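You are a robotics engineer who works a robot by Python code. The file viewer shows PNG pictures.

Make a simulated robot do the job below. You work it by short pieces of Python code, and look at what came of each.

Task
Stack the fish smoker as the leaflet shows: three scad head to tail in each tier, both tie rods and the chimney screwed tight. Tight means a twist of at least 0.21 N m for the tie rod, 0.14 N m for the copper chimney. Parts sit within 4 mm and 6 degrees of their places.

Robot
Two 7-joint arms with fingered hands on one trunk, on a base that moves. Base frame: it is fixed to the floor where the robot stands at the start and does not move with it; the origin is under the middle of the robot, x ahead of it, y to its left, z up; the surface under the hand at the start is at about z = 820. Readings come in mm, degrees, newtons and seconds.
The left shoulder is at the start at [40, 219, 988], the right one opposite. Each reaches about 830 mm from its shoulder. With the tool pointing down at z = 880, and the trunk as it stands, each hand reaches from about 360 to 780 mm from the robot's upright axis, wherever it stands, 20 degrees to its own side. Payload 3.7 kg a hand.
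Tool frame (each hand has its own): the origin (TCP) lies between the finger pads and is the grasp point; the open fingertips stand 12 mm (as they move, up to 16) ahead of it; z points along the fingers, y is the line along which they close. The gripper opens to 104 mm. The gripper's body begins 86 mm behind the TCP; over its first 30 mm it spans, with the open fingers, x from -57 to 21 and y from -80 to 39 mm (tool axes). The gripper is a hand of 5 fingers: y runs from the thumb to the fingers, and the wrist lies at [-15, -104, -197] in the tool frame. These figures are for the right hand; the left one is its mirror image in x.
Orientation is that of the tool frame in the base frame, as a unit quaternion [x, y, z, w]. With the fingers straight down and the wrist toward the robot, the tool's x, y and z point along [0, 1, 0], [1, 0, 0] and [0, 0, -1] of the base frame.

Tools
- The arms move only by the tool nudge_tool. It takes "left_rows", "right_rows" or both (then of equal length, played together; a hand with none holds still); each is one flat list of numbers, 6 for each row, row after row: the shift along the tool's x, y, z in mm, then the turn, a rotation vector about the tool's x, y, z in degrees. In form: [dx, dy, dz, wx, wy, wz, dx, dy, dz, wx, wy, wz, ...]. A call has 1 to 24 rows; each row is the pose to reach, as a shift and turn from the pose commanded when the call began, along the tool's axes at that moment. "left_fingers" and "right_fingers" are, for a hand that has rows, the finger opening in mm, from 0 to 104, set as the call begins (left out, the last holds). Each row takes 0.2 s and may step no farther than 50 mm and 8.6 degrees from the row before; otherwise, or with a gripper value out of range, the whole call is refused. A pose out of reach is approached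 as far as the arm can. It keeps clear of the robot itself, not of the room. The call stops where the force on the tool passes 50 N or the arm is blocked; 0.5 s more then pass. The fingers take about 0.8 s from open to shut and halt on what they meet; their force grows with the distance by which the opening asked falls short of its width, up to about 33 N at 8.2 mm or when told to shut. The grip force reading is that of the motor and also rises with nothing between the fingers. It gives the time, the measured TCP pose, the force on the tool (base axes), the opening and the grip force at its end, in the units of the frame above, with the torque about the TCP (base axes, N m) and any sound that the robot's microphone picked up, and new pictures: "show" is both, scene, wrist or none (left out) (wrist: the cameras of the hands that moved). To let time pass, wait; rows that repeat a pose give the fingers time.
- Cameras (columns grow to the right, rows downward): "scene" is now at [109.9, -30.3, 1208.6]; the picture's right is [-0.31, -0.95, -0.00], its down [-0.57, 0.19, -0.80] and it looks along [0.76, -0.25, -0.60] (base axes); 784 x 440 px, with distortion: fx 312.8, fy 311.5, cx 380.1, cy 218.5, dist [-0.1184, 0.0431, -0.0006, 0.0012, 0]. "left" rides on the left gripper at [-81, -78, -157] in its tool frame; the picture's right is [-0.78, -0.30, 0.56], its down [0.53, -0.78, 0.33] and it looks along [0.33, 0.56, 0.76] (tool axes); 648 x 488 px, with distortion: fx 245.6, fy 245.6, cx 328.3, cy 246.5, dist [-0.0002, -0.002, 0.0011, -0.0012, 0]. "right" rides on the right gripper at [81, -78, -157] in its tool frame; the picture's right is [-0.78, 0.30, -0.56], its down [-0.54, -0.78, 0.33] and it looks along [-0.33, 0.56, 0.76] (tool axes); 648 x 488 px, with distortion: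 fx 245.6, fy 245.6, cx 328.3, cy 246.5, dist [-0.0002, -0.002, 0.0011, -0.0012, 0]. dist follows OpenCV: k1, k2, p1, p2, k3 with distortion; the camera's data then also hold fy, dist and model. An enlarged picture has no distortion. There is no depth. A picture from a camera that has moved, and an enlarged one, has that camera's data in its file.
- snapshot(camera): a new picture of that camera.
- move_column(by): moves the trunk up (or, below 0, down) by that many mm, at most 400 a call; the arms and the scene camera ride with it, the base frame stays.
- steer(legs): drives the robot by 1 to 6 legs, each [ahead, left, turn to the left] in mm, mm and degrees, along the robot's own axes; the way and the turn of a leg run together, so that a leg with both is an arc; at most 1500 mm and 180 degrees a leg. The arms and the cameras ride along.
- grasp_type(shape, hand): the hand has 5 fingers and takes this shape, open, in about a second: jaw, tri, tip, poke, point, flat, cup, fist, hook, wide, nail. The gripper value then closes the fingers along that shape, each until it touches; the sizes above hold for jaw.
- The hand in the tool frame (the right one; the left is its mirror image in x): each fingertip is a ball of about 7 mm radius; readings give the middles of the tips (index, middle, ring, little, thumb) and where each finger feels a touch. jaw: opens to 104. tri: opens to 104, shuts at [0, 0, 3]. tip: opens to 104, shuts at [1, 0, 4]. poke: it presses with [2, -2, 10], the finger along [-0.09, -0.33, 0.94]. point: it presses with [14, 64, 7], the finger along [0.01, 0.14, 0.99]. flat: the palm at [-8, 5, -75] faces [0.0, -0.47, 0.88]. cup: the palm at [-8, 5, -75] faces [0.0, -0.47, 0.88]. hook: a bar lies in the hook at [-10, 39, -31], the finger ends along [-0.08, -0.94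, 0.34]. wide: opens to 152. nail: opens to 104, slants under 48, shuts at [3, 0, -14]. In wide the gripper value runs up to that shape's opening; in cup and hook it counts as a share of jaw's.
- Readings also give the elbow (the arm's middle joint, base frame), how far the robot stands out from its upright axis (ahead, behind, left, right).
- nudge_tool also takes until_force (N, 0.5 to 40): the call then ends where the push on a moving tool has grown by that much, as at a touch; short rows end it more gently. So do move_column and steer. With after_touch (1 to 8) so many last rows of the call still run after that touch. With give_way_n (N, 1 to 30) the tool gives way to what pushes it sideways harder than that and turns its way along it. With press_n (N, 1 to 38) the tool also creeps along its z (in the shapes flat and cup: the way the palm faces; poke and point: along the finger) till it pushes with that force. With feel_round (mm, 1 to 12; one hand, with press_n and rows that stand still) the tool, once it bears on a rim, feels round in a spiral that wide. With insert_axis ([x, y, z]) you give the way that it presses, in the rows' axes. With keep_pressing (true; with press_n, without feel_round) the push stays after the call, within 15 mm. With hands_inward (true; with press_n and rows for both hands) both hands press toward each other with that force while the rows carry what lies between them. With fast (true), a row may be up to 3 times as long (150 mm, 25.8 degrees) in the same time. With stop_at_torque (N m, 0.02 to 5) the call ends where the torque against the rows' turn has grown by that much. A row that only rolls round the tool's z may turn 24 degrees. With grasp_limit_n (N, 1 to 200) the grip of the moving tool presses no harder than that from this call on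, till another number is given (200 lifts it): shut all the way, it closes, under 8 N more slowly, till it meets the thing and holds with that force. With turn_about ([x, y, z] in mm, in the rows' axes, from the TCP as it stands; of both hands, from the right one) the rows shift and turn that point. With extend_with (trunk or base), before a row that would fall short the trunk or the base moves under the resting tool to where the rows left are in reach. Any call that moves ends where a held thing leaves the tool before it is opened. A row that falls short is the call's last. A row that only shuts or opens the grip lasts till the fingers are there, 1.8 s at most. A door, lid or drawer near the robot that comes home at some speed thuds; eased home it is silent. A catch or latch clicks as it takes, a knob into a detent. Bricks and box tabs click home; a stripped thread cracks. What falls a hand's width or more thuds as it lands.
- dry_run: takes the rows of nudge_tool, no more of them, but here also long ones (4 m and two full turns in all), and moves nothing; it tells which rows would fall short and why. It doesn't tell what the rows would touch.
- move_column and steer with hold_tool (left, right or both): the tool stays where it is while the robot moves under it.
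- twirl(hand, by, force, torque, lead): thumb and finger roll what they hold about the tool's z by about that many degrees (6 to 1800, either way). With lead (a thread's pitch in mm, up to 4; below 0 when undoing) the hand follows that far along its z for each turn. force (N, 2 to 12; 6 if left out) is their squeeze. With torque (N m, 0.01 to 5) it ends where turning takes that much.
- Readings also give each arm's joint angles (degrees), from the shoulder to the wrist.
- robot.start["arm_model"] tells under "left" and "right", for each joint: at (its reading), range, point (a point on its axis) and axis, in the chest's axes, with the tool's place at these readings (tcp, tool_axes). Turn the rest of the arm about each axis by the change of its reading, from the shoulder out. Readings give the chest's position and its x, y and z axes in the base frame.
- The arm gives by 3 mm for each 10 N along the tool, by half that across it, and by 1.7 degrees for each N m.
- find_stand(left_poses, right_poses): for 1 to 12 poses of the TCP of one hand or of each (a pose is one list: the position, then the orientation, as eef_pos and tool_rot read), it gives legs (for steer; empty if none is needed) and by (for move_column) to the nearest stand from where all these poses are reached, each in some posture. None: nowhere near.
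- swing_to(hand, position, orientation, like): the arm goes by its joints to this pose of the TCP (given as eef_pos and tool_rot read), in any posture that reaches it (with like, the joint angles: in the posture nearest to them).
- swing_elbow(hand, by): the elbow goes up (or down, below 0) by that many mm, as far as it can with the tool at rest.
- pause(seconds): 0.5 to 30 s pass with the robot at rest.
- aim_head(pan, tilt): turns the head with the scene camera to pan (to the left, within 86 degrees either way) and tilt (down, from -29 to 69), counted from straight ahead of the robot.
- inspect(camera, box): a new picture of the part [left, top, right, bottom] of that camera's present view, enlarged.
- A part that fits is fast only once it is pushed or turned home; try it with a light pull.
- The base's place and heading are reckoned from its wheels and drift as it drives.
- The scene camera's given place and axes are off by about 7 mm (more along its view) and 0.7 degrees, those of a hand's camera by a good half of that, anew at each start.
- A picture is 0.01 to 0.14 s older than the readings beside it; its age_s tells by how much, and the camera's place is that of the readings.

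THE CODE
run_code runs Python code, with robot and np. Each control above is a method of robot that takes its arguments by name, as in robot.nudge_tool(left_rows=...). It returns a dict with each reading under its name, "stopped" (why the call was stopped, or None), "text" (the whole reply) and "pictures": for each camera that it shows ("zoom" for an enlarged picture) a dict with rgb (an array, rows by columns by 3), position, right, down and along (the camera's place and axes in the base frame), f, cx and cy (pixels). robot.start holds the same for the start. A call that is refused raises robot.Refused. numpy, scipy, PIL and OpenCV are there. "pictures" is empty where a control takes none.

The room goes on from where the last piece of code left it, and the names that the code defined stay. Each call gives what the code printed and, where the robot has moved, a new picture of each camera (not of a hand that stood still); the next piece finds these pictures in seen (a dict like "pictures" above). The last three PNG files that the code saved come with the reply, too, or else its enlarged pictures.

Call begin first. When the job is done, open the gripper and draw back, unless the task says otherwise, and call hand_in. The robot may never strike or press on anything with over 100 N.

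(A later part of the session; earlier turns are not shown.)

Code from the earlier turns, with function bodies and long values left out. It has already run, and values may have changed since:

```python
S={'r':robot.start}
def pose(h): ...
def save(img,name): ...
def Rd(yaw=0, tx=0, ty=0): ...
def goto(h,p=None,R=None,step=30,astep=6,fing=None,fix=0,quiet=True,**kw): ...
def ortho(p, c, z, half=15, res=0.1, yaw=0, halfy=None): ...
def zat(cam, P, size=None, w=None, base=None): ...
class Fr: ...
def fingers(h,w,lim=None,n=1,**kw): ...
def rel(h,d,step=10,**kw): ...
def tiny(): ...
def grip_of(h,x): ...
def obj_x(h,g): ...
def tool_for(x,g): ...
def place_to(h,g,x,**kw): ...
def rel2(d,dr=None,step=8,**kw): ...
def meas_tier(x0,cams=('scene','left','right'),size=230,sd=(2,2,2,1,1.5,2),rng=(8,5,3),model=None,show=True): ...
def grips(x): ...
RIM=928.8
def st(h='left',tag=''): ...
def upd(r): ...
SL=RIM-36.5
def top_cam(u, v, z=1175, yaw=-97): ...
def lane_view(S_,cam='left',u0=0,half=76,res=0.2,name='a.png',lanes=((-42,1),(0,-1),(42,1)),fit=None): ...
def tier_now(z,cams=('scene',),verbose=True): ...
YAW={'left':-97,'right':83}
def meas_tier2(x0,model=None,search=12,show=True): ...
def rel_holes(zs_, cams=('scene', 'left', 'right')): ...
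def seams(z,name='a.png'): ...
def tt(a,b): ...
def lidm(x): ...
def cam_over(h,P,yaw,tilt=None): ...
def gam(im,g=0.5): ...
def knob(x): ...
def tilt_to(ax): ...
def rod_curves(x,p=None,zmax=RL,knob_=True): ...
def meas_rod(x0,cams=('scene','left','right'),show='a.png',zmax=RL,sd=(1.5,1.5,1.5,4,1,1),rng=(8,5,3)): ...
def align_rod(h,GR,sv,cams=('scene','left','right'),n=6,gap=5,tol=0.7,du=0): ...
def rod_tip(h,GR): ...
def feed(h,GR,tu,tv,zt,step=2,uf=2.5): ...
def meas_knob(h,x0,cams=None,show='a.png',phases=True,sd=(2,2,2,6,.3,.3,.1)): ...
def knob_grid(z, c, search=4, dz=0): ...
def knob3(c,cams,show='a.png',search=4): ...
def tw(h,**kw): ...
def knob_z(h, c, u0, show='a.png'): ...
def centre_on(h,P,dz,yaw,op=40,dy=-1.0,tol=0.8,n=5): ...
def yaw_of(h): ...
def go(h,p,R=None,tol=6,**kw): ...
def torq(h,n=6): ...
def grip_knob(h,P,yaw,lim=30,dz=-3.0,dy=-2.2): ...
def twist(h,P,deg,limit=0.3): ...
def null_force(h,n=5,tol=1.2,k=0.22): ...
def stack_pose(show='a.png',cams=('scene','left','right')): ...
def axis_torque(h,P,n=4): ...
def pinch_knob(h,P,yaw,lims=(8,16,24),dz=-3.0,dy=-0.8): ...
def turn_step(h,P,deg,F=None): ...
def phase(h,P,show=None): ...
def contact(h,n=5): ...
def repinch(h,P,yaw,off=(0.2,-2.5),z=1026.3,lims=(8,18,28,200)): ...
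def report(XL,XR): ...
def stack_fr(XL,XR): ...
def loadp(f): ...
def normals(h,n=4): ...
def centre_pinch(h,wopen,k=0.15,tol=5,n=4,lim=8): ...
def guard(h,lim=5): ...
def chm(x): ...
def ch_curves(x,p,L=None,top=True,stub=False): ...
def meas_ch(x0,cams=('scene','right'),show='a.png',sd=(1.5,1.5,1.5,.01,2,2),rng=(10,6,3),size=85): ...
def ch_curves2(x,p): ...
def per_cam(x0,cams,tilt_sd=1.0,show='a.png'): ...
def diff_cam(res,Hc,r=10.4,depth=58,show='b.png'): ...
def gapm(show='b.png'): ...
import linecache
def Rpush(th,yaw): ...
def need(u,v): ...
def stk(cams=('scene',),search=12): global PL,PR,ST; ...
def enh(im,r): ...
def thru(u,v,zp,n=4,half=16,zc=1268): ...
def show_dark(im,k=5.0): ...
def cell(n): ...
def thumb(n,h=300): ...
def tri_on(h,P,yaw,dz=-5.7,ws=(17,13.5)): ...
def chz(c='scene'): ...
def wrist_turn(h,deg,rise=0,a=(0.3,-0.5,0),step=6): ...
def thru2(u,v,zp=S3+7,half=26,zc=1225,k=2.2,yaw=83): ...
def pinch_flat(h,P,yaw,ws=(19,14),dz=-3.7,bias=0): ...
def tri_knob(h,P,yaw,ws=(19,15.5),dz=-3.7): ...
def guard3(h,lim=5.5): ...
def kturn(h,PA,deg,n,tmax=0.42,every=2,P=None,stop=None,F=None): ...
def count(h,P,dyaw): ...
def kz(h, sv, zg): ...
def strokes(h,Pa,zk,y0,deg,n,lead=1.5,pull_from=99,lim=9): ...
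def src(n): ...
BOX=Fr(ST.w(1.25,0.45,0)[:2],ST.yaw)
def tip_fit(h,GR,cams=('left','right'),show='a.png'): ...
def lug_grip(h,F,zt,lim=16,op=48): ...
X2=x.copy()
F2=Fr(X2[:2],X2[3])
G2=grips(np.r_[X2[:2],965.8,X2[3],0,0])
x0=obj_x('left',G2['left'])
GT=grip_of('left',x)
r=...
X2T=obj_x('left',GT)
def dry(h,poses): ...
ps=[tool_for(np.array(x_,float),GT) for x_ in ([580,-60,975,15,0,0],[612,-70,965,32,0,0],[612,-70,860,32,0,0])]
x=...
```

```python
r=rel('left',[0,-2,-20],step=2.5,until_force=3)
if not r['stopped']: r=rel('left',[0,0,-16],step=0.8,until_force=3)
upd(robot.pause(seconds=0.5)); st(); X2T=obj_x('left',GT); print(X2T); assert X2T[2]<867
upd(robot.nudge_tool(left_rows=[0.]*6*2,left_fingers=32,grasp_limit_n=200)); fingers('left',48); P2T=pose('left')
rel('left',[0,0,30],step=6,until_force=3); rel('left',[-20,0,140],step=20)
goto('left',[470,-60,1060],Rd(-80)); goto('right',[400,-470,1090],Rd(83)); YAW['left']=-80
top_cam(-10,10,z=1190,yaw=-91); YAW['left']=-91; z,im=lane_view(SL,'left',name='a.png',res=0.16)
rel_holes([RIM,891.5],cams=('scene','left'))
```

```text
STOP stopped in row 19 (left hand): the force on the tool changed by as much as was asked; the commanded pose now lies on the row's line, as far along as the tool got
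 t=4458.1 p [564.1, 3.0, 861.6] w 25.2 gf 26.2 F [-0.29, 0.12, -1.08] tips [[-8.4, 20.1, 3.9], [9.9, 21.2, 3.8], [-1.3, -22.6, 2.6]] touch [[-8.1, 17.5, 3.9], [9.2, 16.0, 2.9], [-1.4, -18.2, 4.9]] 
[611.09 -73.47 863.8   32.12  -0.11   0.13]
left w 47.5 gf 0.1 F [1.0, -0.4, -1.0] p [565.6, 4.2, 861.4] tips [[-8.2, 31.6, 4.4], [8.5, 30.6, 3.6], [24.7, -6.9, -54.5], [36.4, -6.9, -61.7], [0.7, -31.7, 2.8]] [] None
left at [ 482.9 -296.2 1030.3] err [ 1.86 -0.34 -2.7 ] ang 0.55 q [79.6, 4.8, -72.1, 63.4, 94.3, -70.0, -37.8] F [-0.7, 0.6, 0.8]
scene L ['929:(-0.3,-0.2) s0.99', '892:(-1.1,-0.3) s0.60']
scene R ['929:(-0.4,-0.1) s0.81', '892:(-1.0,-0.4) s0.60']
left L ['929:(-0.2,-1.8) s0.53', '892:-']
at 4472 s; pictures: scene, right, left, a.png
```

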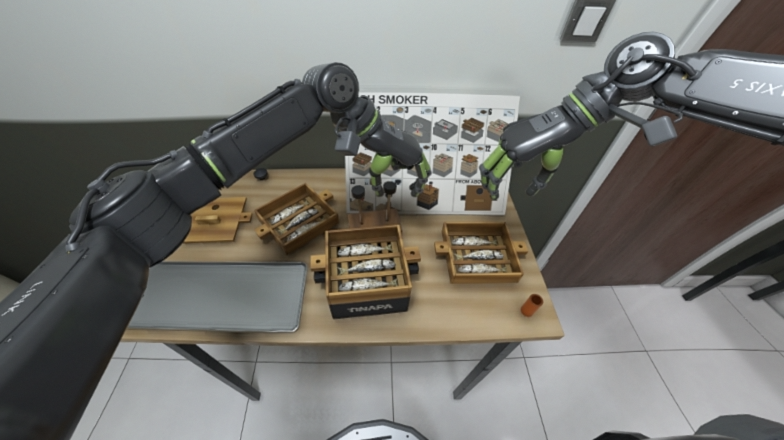

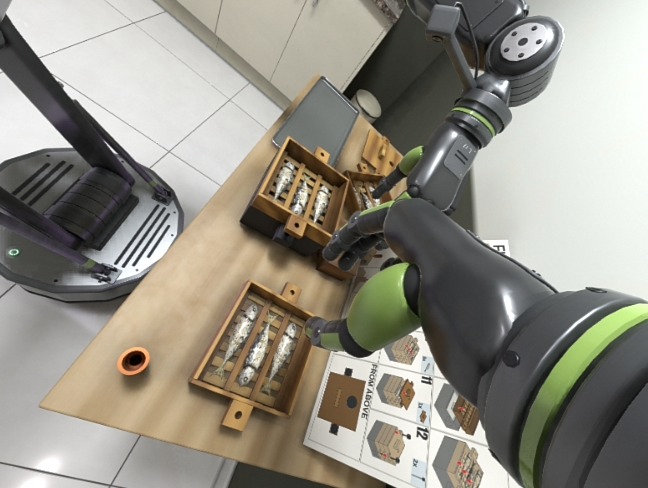

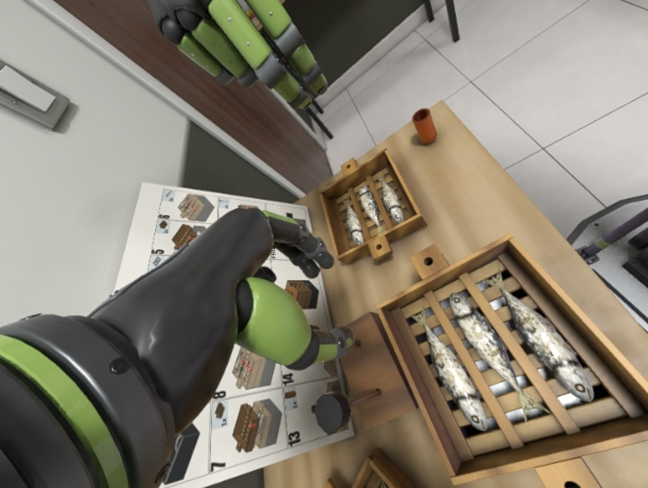

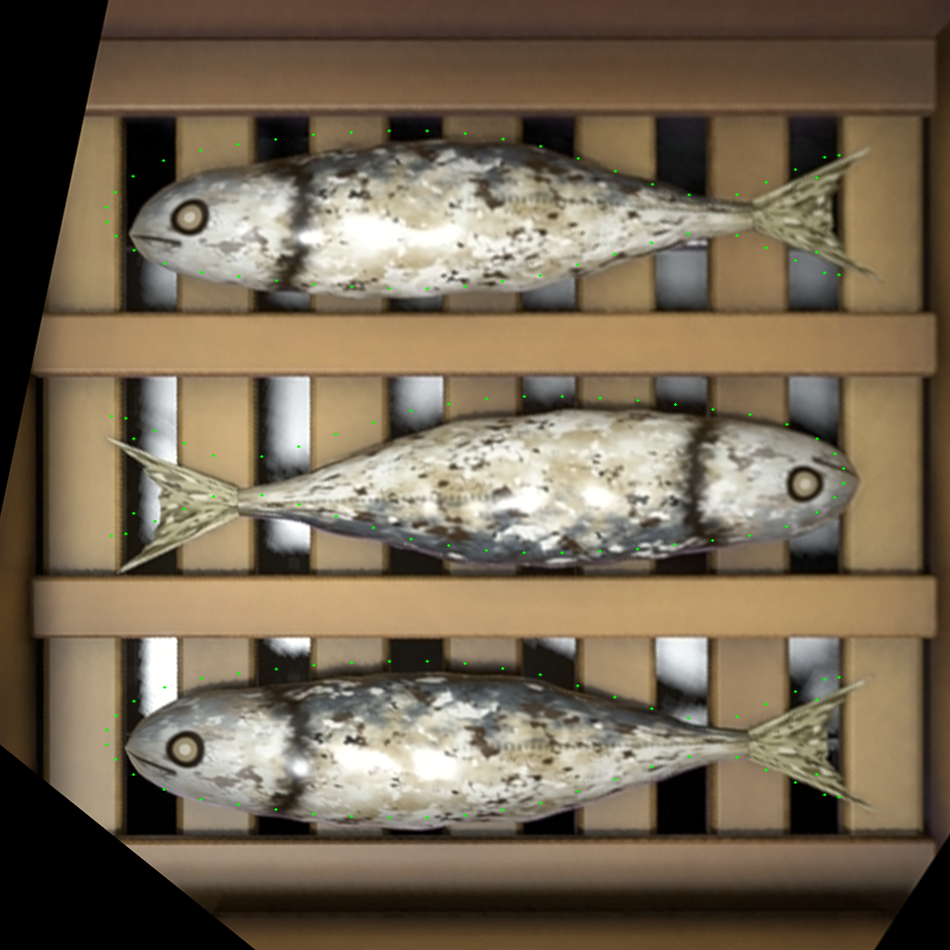

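```python
import re
def find(pat):
    out=[]
    for k in sorted(int(k[4:]) for k in linecache.cache if k.startswith('code') and k[4:].isdigit()):
        if re.search(pat,''.join(linecache.getlines('code%d'%k))): out.append(k)
    return out
print('disc',find('disc|DISC')); print('stopm',find('stopm')); print('push',find('Rpush')); print('nudge',find('nudge_loop|drag_fish|drag\('))
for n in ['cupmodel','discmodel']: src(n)
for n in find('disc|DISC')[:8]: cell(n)
```

```text
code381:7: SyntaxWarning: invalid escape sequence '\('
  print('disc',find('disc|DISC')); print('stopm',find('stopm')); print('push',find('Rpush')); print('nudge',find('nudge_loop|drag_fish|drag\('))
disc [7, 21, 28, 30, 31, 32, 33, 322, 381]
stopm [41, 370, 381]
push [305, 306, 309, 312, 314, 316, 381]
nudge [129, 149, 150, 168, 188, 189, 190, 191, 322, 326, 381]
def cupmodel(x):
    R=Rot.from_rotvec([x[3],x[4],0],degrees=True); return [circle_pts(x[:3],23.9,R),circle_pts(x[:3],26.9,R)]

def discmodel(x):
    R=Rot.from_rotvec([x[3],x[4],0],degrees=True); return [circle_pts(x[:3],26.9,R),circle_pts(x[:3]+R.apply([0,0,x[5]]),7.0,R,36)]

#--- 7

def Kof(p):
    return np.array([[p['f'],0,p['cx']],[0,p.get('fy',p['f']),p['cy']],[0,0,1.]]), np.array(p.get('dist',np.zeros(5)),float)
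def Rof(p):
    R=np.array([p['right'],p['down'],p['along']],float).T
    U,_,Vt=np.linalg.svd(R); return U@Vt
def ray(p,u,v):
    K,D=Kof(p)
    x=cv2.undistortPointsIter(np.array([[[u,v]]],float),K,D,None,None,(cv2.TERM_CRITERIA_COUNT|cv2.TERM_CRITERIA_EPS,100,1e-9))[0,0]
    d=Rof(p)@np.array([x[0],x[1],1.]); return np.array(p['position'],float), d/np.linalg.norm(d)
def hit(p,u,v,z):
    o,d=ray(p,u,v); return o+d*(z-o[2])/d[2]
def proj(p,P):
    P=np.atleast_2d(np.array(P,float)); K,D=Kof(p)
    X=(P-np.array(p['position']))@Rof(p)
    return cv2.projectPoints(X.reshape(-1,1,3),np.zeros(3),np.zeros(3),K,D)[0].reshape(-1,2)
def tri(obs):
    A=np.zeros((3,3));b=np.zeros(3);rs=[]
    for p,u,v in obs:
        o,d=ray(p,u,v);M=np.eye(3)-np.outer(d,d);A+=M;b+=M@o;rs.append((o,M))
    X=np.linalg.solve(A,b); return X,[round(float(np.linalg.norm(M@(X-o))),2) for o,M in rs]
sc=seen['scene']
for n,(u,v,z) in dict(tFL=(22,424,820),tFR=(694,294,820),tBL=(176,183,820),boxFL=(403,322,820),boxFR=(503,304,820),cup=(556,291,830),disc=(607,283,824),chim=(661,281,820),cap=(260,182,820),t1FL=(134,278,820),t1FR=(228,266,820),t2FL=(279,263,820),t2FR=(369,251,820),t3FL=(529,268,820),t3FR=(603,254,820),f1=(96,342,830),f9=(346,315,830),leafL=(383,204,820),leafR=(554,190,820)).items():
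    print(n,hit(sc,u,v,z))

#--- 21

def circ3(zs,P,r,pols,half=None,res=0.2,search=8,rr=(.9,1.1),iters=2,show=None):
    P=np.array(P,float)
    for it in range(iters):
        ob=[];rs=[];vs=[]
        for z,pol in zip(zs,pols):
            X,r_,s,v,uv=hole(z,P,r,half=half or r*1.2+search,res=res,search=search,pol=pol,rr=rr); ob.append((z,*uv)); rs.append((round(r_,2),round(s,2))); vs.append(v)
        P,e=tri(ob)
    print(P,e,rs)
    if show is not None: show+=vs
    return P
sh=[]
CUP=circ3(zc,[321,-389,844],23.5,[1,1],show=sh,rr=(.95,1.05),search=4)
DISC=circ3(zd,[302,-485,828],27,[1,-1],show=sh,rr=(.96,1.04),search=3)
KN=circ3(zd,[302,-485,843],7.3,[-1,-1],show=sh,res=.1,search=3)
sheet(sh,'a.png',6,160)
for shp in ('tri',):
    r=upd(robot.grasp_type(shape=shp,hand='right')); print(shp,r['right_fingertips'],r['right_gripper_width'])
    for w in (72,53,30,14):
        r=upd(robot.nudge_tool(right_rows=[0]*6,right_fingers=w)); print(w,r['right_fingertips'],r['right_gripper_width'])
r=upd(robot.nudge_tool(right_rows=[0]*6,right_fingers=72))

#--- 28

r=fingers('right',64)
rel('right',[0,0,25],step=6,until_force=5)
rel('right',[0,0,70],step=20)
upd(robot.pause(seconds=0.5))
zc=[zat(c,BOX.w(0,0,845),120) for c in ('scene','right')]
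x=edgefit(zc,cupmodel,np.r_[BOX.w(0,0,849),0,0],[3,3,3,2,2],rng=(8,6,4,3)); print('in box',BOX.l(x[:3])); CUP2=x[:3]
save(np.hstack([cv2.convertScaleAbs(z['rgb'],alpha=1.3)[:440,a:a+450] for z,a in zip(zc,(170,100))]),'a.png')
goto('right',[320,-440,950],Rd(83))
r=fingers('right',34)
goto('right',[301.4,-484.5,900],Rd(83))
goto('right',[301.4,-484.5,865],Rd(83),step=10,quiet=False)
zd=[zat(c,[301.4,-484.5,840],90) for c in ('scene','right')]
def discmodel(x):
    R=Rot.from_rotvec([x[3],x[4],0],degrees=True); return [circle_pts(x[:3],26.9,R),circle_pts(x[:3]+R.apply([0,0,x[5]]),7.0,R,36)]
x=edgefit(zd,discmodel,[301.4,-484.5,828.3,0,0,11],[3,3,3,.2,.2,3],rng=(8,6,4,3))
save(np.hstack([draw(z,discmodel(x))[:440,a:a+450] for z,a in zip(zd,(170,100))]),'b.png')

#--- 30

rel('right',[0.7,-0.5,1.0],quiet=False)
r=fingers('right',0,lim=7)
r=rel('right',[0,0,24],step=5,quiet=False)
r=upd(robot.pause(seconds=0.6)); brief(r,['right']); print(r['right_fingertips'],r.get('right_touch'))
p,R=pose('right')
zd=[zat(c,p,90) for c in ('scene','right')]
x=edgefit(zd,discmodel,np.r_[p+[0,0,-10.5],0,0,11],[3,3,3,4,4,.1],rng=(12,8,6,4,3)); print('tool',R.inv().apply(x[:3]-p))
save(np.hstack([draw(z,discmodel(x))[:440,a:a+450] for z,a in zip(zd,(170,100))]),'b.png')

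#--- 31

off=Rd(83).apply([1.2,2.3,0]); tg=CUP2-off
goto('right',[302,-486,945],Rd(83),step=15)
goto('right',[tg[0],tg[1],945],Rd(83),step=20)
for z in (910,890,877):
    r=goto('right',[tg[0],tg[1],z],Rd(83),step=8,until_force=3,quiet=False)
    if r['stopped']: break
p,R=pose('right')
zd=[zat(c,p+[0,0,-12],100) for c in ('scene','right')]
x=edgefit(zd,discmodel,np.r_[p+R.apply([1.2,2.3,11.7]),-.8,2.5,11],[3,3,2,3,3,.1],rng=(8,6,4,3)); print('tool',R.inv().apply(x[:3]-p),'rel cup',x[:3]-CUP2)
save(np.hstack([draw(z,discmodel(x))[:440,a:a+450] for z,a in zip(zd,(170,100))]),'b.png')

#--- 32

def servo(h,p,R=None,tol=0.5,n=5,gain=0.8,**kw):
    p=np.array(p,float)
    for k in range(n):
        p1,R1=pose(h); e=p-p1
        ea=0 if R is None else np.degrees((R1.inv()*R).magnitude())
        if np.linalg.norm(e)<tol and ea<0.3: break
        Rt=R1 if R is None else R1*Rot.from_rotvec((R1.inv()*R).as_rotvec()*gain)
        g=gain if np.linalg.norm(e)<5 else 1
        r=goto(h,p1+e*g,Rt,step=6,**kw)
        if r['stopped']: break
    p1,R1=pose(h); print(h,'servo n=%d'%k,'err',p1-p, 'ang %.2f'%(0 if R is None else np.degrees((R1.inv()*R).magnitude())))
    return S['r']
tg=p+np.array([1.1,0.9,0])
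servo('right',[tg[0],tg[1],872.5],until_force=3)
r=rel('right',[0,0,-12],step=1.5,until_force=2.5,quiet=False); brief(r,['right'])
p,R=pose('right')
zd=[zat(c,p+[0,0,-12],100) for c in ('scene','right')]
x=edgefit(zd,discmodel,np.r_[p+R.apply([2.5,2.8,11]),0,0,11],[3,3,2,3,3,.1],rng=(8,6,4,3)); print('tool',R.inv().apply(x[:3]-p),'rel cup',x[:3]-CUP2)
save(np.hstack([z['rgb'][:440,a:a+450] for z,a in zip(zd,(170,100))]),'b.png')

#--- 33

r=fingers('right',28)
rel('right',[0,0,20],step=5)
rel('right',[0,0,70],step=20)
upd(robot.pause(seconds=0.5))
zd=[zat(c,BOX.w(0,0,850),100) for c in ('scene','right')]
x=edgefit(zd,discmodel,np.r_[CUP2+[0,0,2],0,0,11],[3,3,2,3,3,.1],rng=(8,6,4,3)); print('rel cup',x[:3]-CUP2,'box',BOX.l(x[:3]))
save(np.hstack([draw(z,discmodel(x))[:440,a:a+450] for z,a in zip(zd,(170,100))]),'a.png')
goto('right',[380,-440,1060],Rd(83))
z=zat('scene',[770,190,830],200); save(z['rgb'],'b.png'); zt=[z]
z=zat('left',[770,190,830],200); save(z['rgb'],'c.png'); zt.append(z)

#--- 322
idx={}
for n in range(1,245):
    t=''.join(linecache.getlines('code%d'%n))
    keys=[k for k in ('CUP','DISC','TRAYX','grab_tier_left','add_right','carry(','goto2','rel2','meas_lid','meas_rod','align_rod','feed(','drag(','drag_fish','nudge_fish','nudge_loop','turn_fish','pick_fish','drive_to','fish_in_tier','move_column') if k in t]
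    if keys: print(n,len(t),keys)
at 4472 s; pictures: none, as the robot has not moved
```

```python
TG=Fr((407.7,-220.5),-6.91)
goto('left',BOX.w(30,120,1060),Rd(-80)); YAW['left']=-80
upd(robot.grasp_type(shape='poke',hand='right'))
def fb(cams=('scene',)):
    global BOX
    F=tier_now(RIM,cams=cams,verbose=False)
    if F is None: print('holes not seen'); return None
    BOX=F; e=TG.l(F.w(0,0,0)); print('box off',np.round(e[:2],1),'rot %.2f'%(F.yaw-TG.yaw)); return F
fb(); fb(('left',))
Rq=Rpush(40,BOX.yaw+66); ballc=np.array([2,0,3.])
b=BOX.w(-42,-77-7-16,874)
go('right',b-Rq.apply(ballc)+[0,-40,150],Rq,astep=5); print(S['r']['right_joint angles'],S['r']['right_elbow'])
go('right',b-Rq.apply(ballc)+[0,-8,40],Rq,step=12,until_force=4); fb()
```

```text
box off [ 4. -6.] rot 5.54
box off [ 2.4 -6.3] rot 5.54
[85.9, 81.3, -111.1, 118.7, 2.8, 24.6, 66.3] [71.3, -720.9, 1224.3]
right at [ 365.2 -333.1  916.6] err [-0.74  3.56  0.3 ] ang 0.17 q [60.6, 68.6, -101.8, 109.2, 24.6, 23.6, 32.9] F [0.4, 0.3, 0.1]
box off [ 4.1 -5.9] rot 5.57
at 4484 s; pictures: scene, right, left, 6701_zoom.png, 6705_zoom.png, 6707_zoom.png
```

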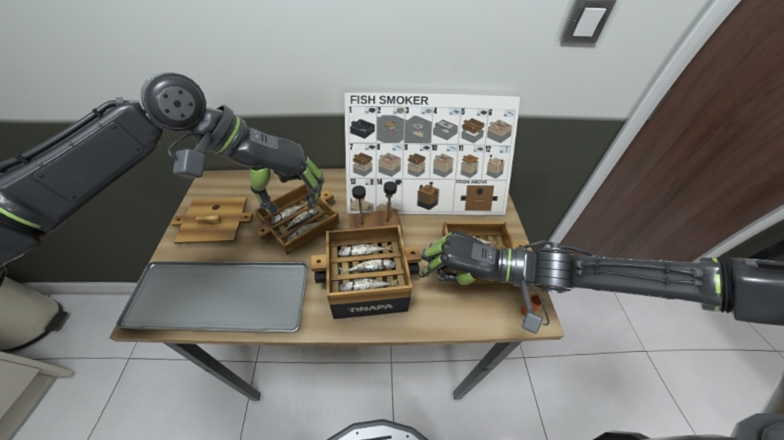

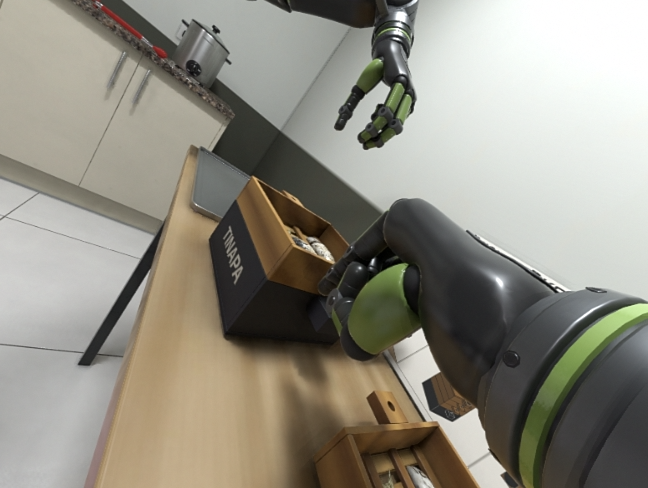

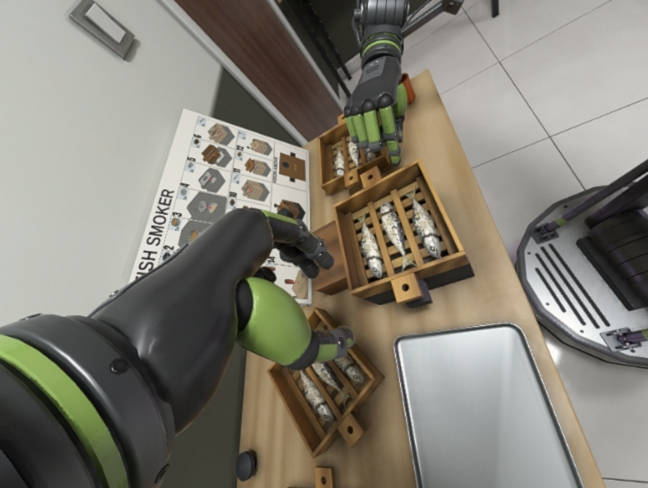

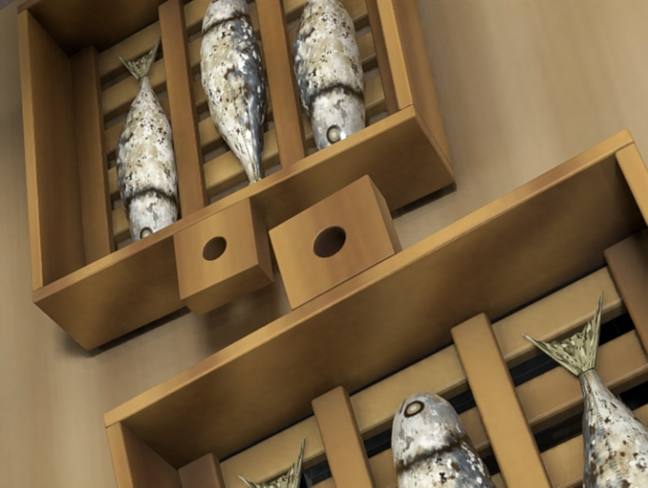

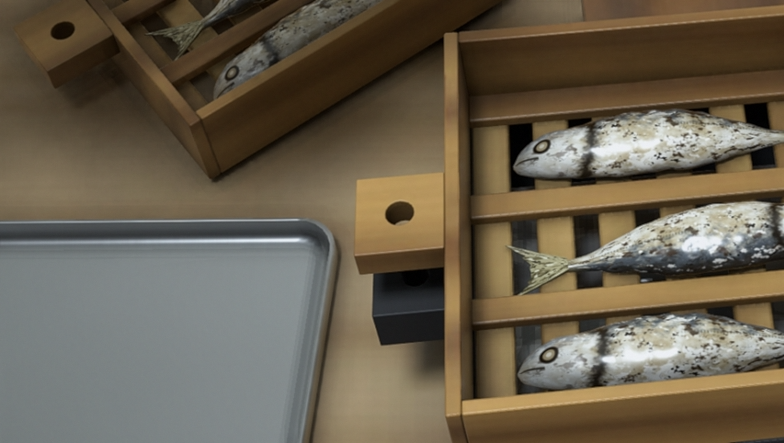

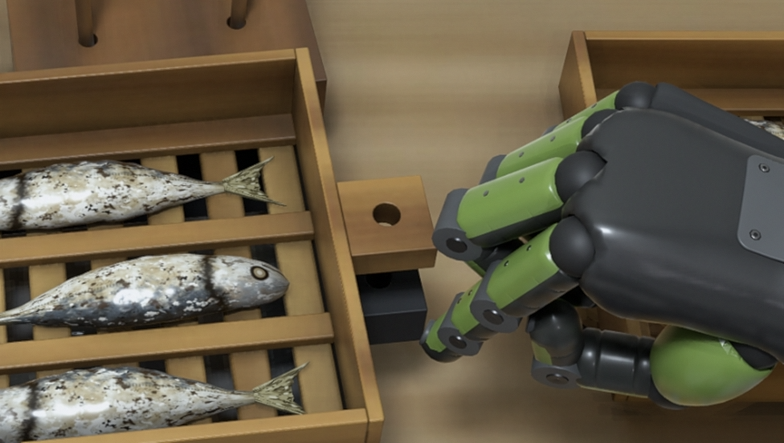

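```python
b=BOX.w(-54,-77-7-14,874)
go('right',b-Rq.apply(ballc)+[0,-6,36],Rq,step=6,until_force=3)
go('right',b-Rq.apply(ballc),Rq,step=4,until_force=3)
r=rel('right',BOX.R.apply([0,20,0]),step=1.5,until_force=2.5); upd(robot.pause(seconds=0.5)); st('right')
p,R=pose('right'); bl=BOX.l(p+R.apply(S['r']['right_fingertips'][0])); print('ball',bl); fb()
assert bl[1]>-87
for k in range(12):
    rel('right',BOX.R.apply([-1.1,1.5,0]),step=0.5); upd(robot.pause(seconds=0.5)); F=S['r']['right_mean force']; p,R=pose('right'); print(k,'F',F,'ball',BOX.l(p+R.apply(S['r']['right_fingertips'][0]))); fb()
    e=TG.l(BOX.w(0,0,0))
    if e[1]>-1.0 or BOX.yaw<TG.yaw+0.8 or np.linalg.norm(F)>24: break
tiny()
```

```text
STOP stopped in row 13 (right hand): the force on the tool changed by as much as was asked; the commanded pose now lies on the row's line, as far along as the tool got
 t=4491.3 p [355.6, -314.4, 876.9] w 0.3 gf 0.1 F [-0.08, -1.42, -0.27] tips [[1.7, -1.3, 2.5], [-8.4, -4.0, -47.4], [5.8, -3.1, -40.9]] touch [[4.4, 3.3, 9.6], None, None] 
ball [-54.66 -87.61 874.15]
box off [ 4.  -5.7] rot 5.54
Traceback (most recent call last):
  File "code384", line 6, in <module>
    assert bl[1]>-87
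           ^^^^^^^^^
AssertionError
at 4491 s; pictures: scene, right, 6714_zoom.png, 6716_zoom.png
```

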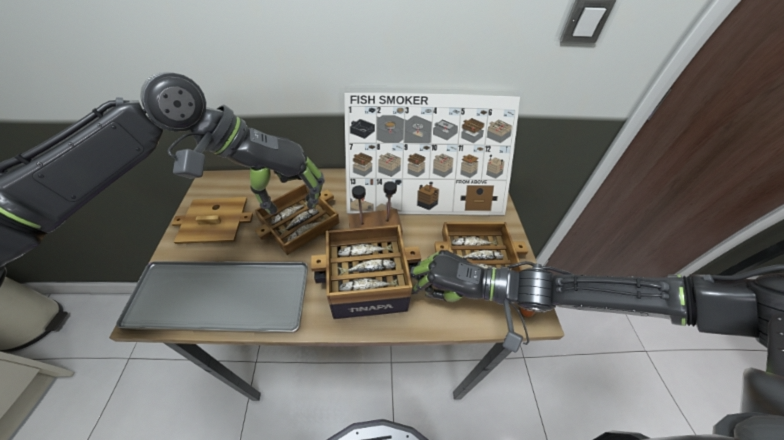

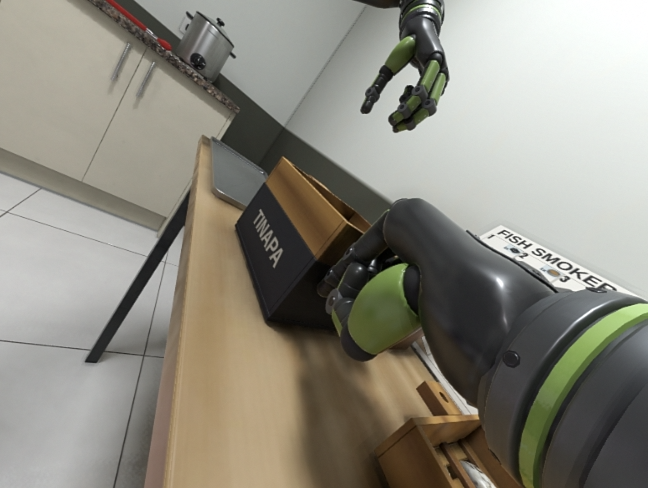

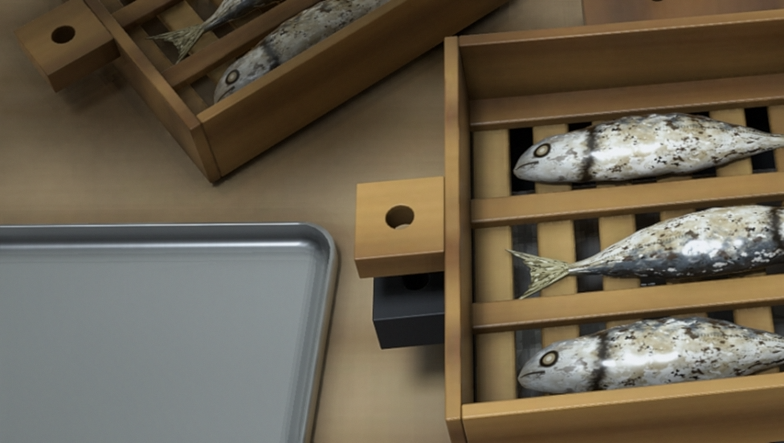

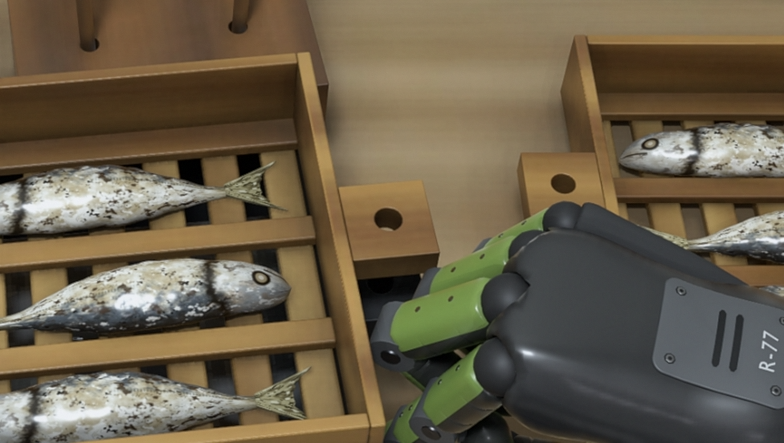

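```python
for k in range(12):
    rel('right',BOX.R.apply([-1.0,1.5,0]),step=0.5); upd(robot.pause(seconds=0.5)); F=S['r']['right_mean force']; p,R=pose('right'); t=S['r'].get('right_touch'); print(k,'F',F,'ball',BOX.l(p+R.apply(S['r']['right_fingertips'][0])),[bool(a) for a in t] if t else None); fb()
    e=TG.l(BOX.w(0,0,0))
    if e[1]>-1.0 or BOX.yaw<TG.yaw+0.8 or np.linalg.norm(F)>24: break
tiny()
```

```text
0 F [-0.34, -5.57, -1.12] ball [-55.11 -87.08 877.19] [True, False, False, False, False]
box off [ 4.  -5.7] rot 5.58
1 F [0.52, -5.97, -0.15] ball [-59.22 -86.56 875.07] [True, True, False, False, False]
holes not seen
right at [ 351.  -313.7  877.6] err [-1.44 -3.62 -1.  ] ang 0.28 q [49.5, 64.0, -95.7, 106.8, 29.8, 21.9, 22.6] F [-1.5, -10.9, 1.8]
2 F [-1.68, -10.96, 2.32] ball [-60.56 -87.7  874.17] [True, False, False, False, False]
holes not seen
3 F [-2.11, -13.96, 1.19] ball [-59.76 -85.74 874.72] [True, False, False, False, False]
holes not seen
4 F [-2.05, -14.93, -0.5] ball [-58.13 -84.62 875.19] [True, False, False, False, False]
box off [ 3.1 -4.9] rot 4.45
5 F [-2.61, -12.65, -1.06] ball [-57.07 -82.   877.78] [True, False, False, False, False]
holes not seen
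right at [ 350.8 -305.5  878.8] err [1.73 3.26 1.1 ] ang 0.38 q [48.0, 63.6, -94.3, 107.7, 30.7, 20.8, 21.2] F [1.0, -5.5, -1.3]
6 F [1.04, -6.69, 0.27] ball [-59.32 -81.76 875.58] [True, True, False, False, False]
holes not seen
7 F [-0.53, -13.22, 2.02] ball [-62.19 -81.98 874.86] [True, False, False, False, False]
holes not seen
8 F [-0.89, -15.95, 0.92] ball [-59.3  -82.27 873.97] [True, False, False, False, False]
holes not seen
right at [ 345.7 -303.3  876.5] err [-1.87  2.26 -0.7 ] ang 0.11 q [47.2, 63.6, -93.7, 108.7, 31.0, 19.4, 20.3] F [-3.4, -12.0, -1.3]
9 F [-3.14, -12.4, -1.33] ball [-61.07 -75.18 875.6 ] [True, False, False, False, False]
holes not seen
10 F [0.88, -6.78, 0.85] ball [-64.2  -76.97 875.29] [True, True, False, False, False]
holes not seen
11 F [-1.3, -12.32, 0.91] ball [-65.51 -75.49 875.1 ] [True, True, False, False, False]
holes not seen
at 4517 s; pictures: scene, right
```

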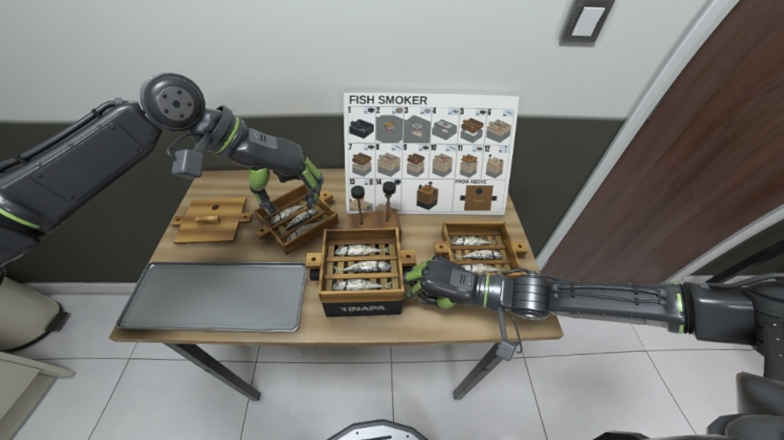

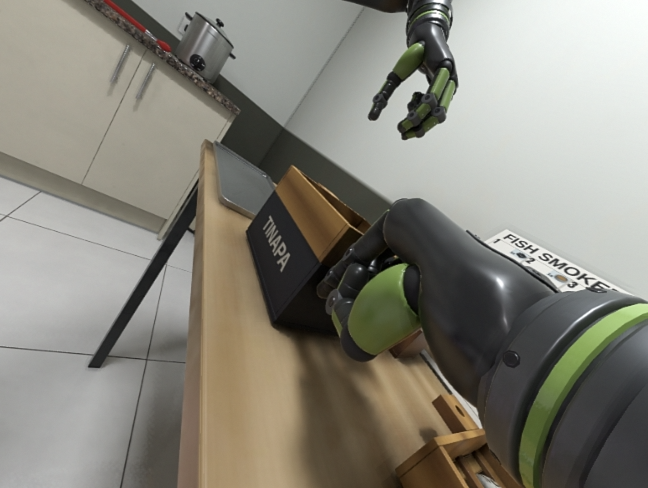

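```python
rel('right',BOX.R.apply([-3,-20,0]),step=2); rel('right',BOX.R.apply([-10,-25,40]),step=8); go('right',pose('right')[0]+[0,-20,120],Rpush(20,75),astep=4,tol=10)
goto('right',[400,-400,1070],Rd(83)); YAW['right']=83; upd(robot.grasp_type(shape='tri',hand='right')); upd(robot.pause(seconds=0.5))
BOX=Fr((408.5,-220.5),-7.3)
x,zs=meas_tier2([*BOX.w(0,0,RIM),BOX.yaw,0,0],search=10); BOX=Fr(x[:2],x[3]); print(BOX,TG.l(BOX.w(0,0,0)),BOX.yaw-TG.yaw)
rel_holes([RIM,891.5]); seams(891.5,'b.png')
```

```text
right at [ 341.  -313.2  877.2] err [ 0.46  6.45 -0.8 ] ang 0.38 q [47.3, 65.2, -94.7, 108.1, 29.7, 22.4, 21.4] F [-0.2, -1.3, -0.5]
right at [ 397.1 -400.2 1072.9] err [-2.9 -0.2  2.9] ang 0.20 q [120.3, 59.4, -122.9, 104.5, -47.3, 55.5, 125.4] F [0.0, 0.3, 0.3]
holes [ -2.26  93.78 929.94] [0.31, 0.31] [  3.18 -89.4  929.38] [0.56, 0.22, 0.4]
fit [ 409.31 -218.41  929.43   -5.57    0.05    1.1 ] inl 348/696
 in box [  0.54   2.18 929.43] dyaw 1.73 tilt [0.05 1.1 ]
Fr(409.31,-218.41,yaw -5.57) [1.35 2.27 0.  ] 1.3390987014683429
scene L ['929:(1.0,-0.0) s0.93', '892:(0.6,-0.4) s0.53']
scene R ['929:(0.8,0.0) s0.78', '892:-']
left L ['929:(-0.0,-0.2) s1.00', '892:-']
right R ['929:(-0.0,0.3) s1.00', '892:-']
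at 4541 s; pictures: scene, right, a.png, b.png
```

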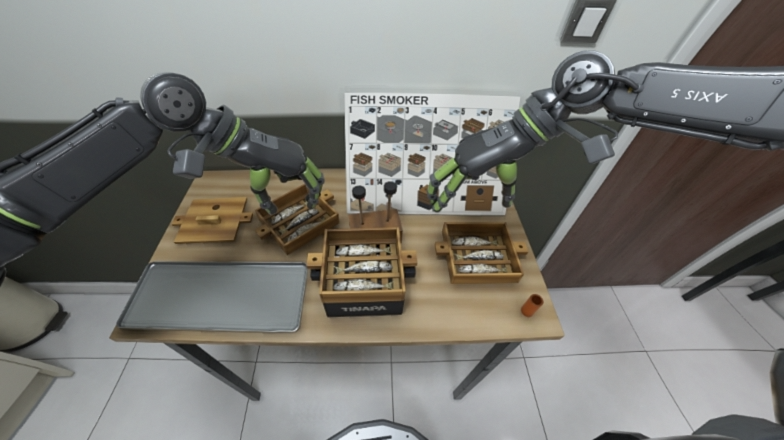

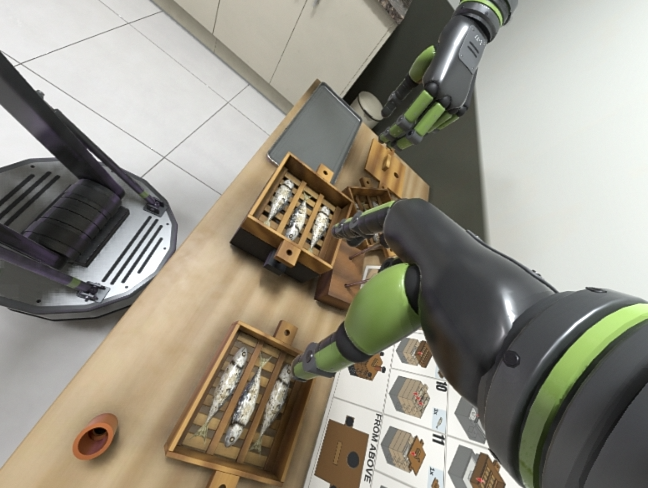

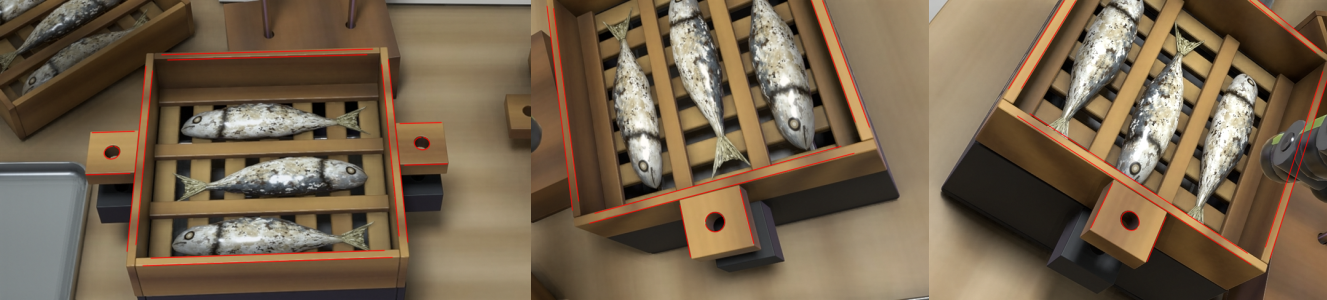

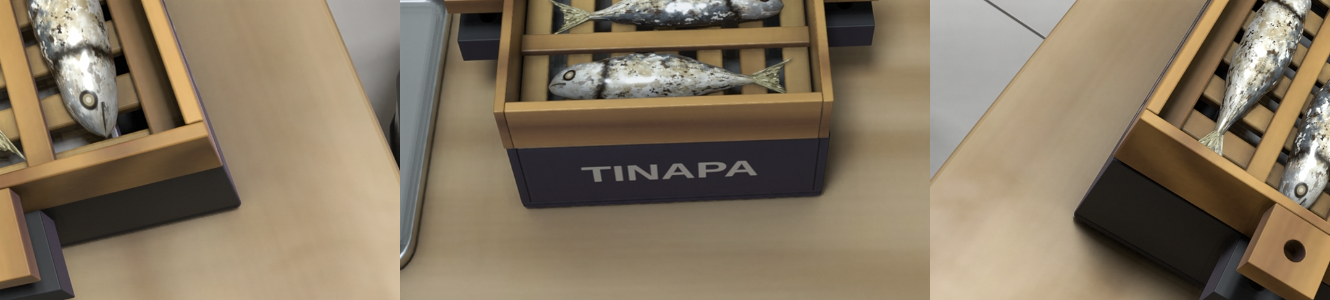

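```python
goto('right',[400,-470,1090],Rd(83),fing=48)
def hole_top(h,sv,zlev,zc=1180):
    yw=BOX.yaw-90 if h=='left' else BOX.yaw+90
    cam_over(h,BOX.w(0,sv*91.8,zc),yw); z=zat(h,BOX.w(0,sv*91.8,zlev),30); print(h,'cam',BOX.l(z['position']))
    return gam(ortho(z,BOX.w(0,sv*91.8,0),zlev,20,0.08,BOX.yaw)[0],0.5)
a=hole_top('left',1,RIM); goto('left',BOX.w(20,160,1060),Rd(-80))
b=hole_top('right',-1,RIM); goto('right',BOX.w(0,-200,1080),Rd(83))
save(np.hstack([a,b]),'a.png')
z1=zat('scene',BOX.w(-75,-65,891),36); z2=zat('scene',BOX.w(-75,65,891),36); save(np.hstack([z2['rgb'],z1['rgb']]),'b.png')
z1=zat('left',BOX.w(0,77,891),130); z2=zat('right',BOX.w(0,-77,891),130); save(gam(np.hstack([z1['rgb'],z2['rgb']]),.7),'c.png')
```

```text
right at [ 398.2 -472.6 1088.6] err [-1.8 -2.6 -1.4] ang 0.20 q [121.5, 66.4, -121.4, 97.8, -46.1, 66.8, 117.1] F [-0.3, 0.0, 0.7]
left servo n=2 err [-0.17 -1.06 -0.4 ] ang 0.13
left cam [  -5.29   90.63 1184.6 ]
right servo n=2 err [-1.19 -0.39 -0.6 ] ang 0.37
right cam [  -3.78  -95.06 1185.96]
at 4559 s; pictures: scene, right, left, a.png, b.png, c.png
```

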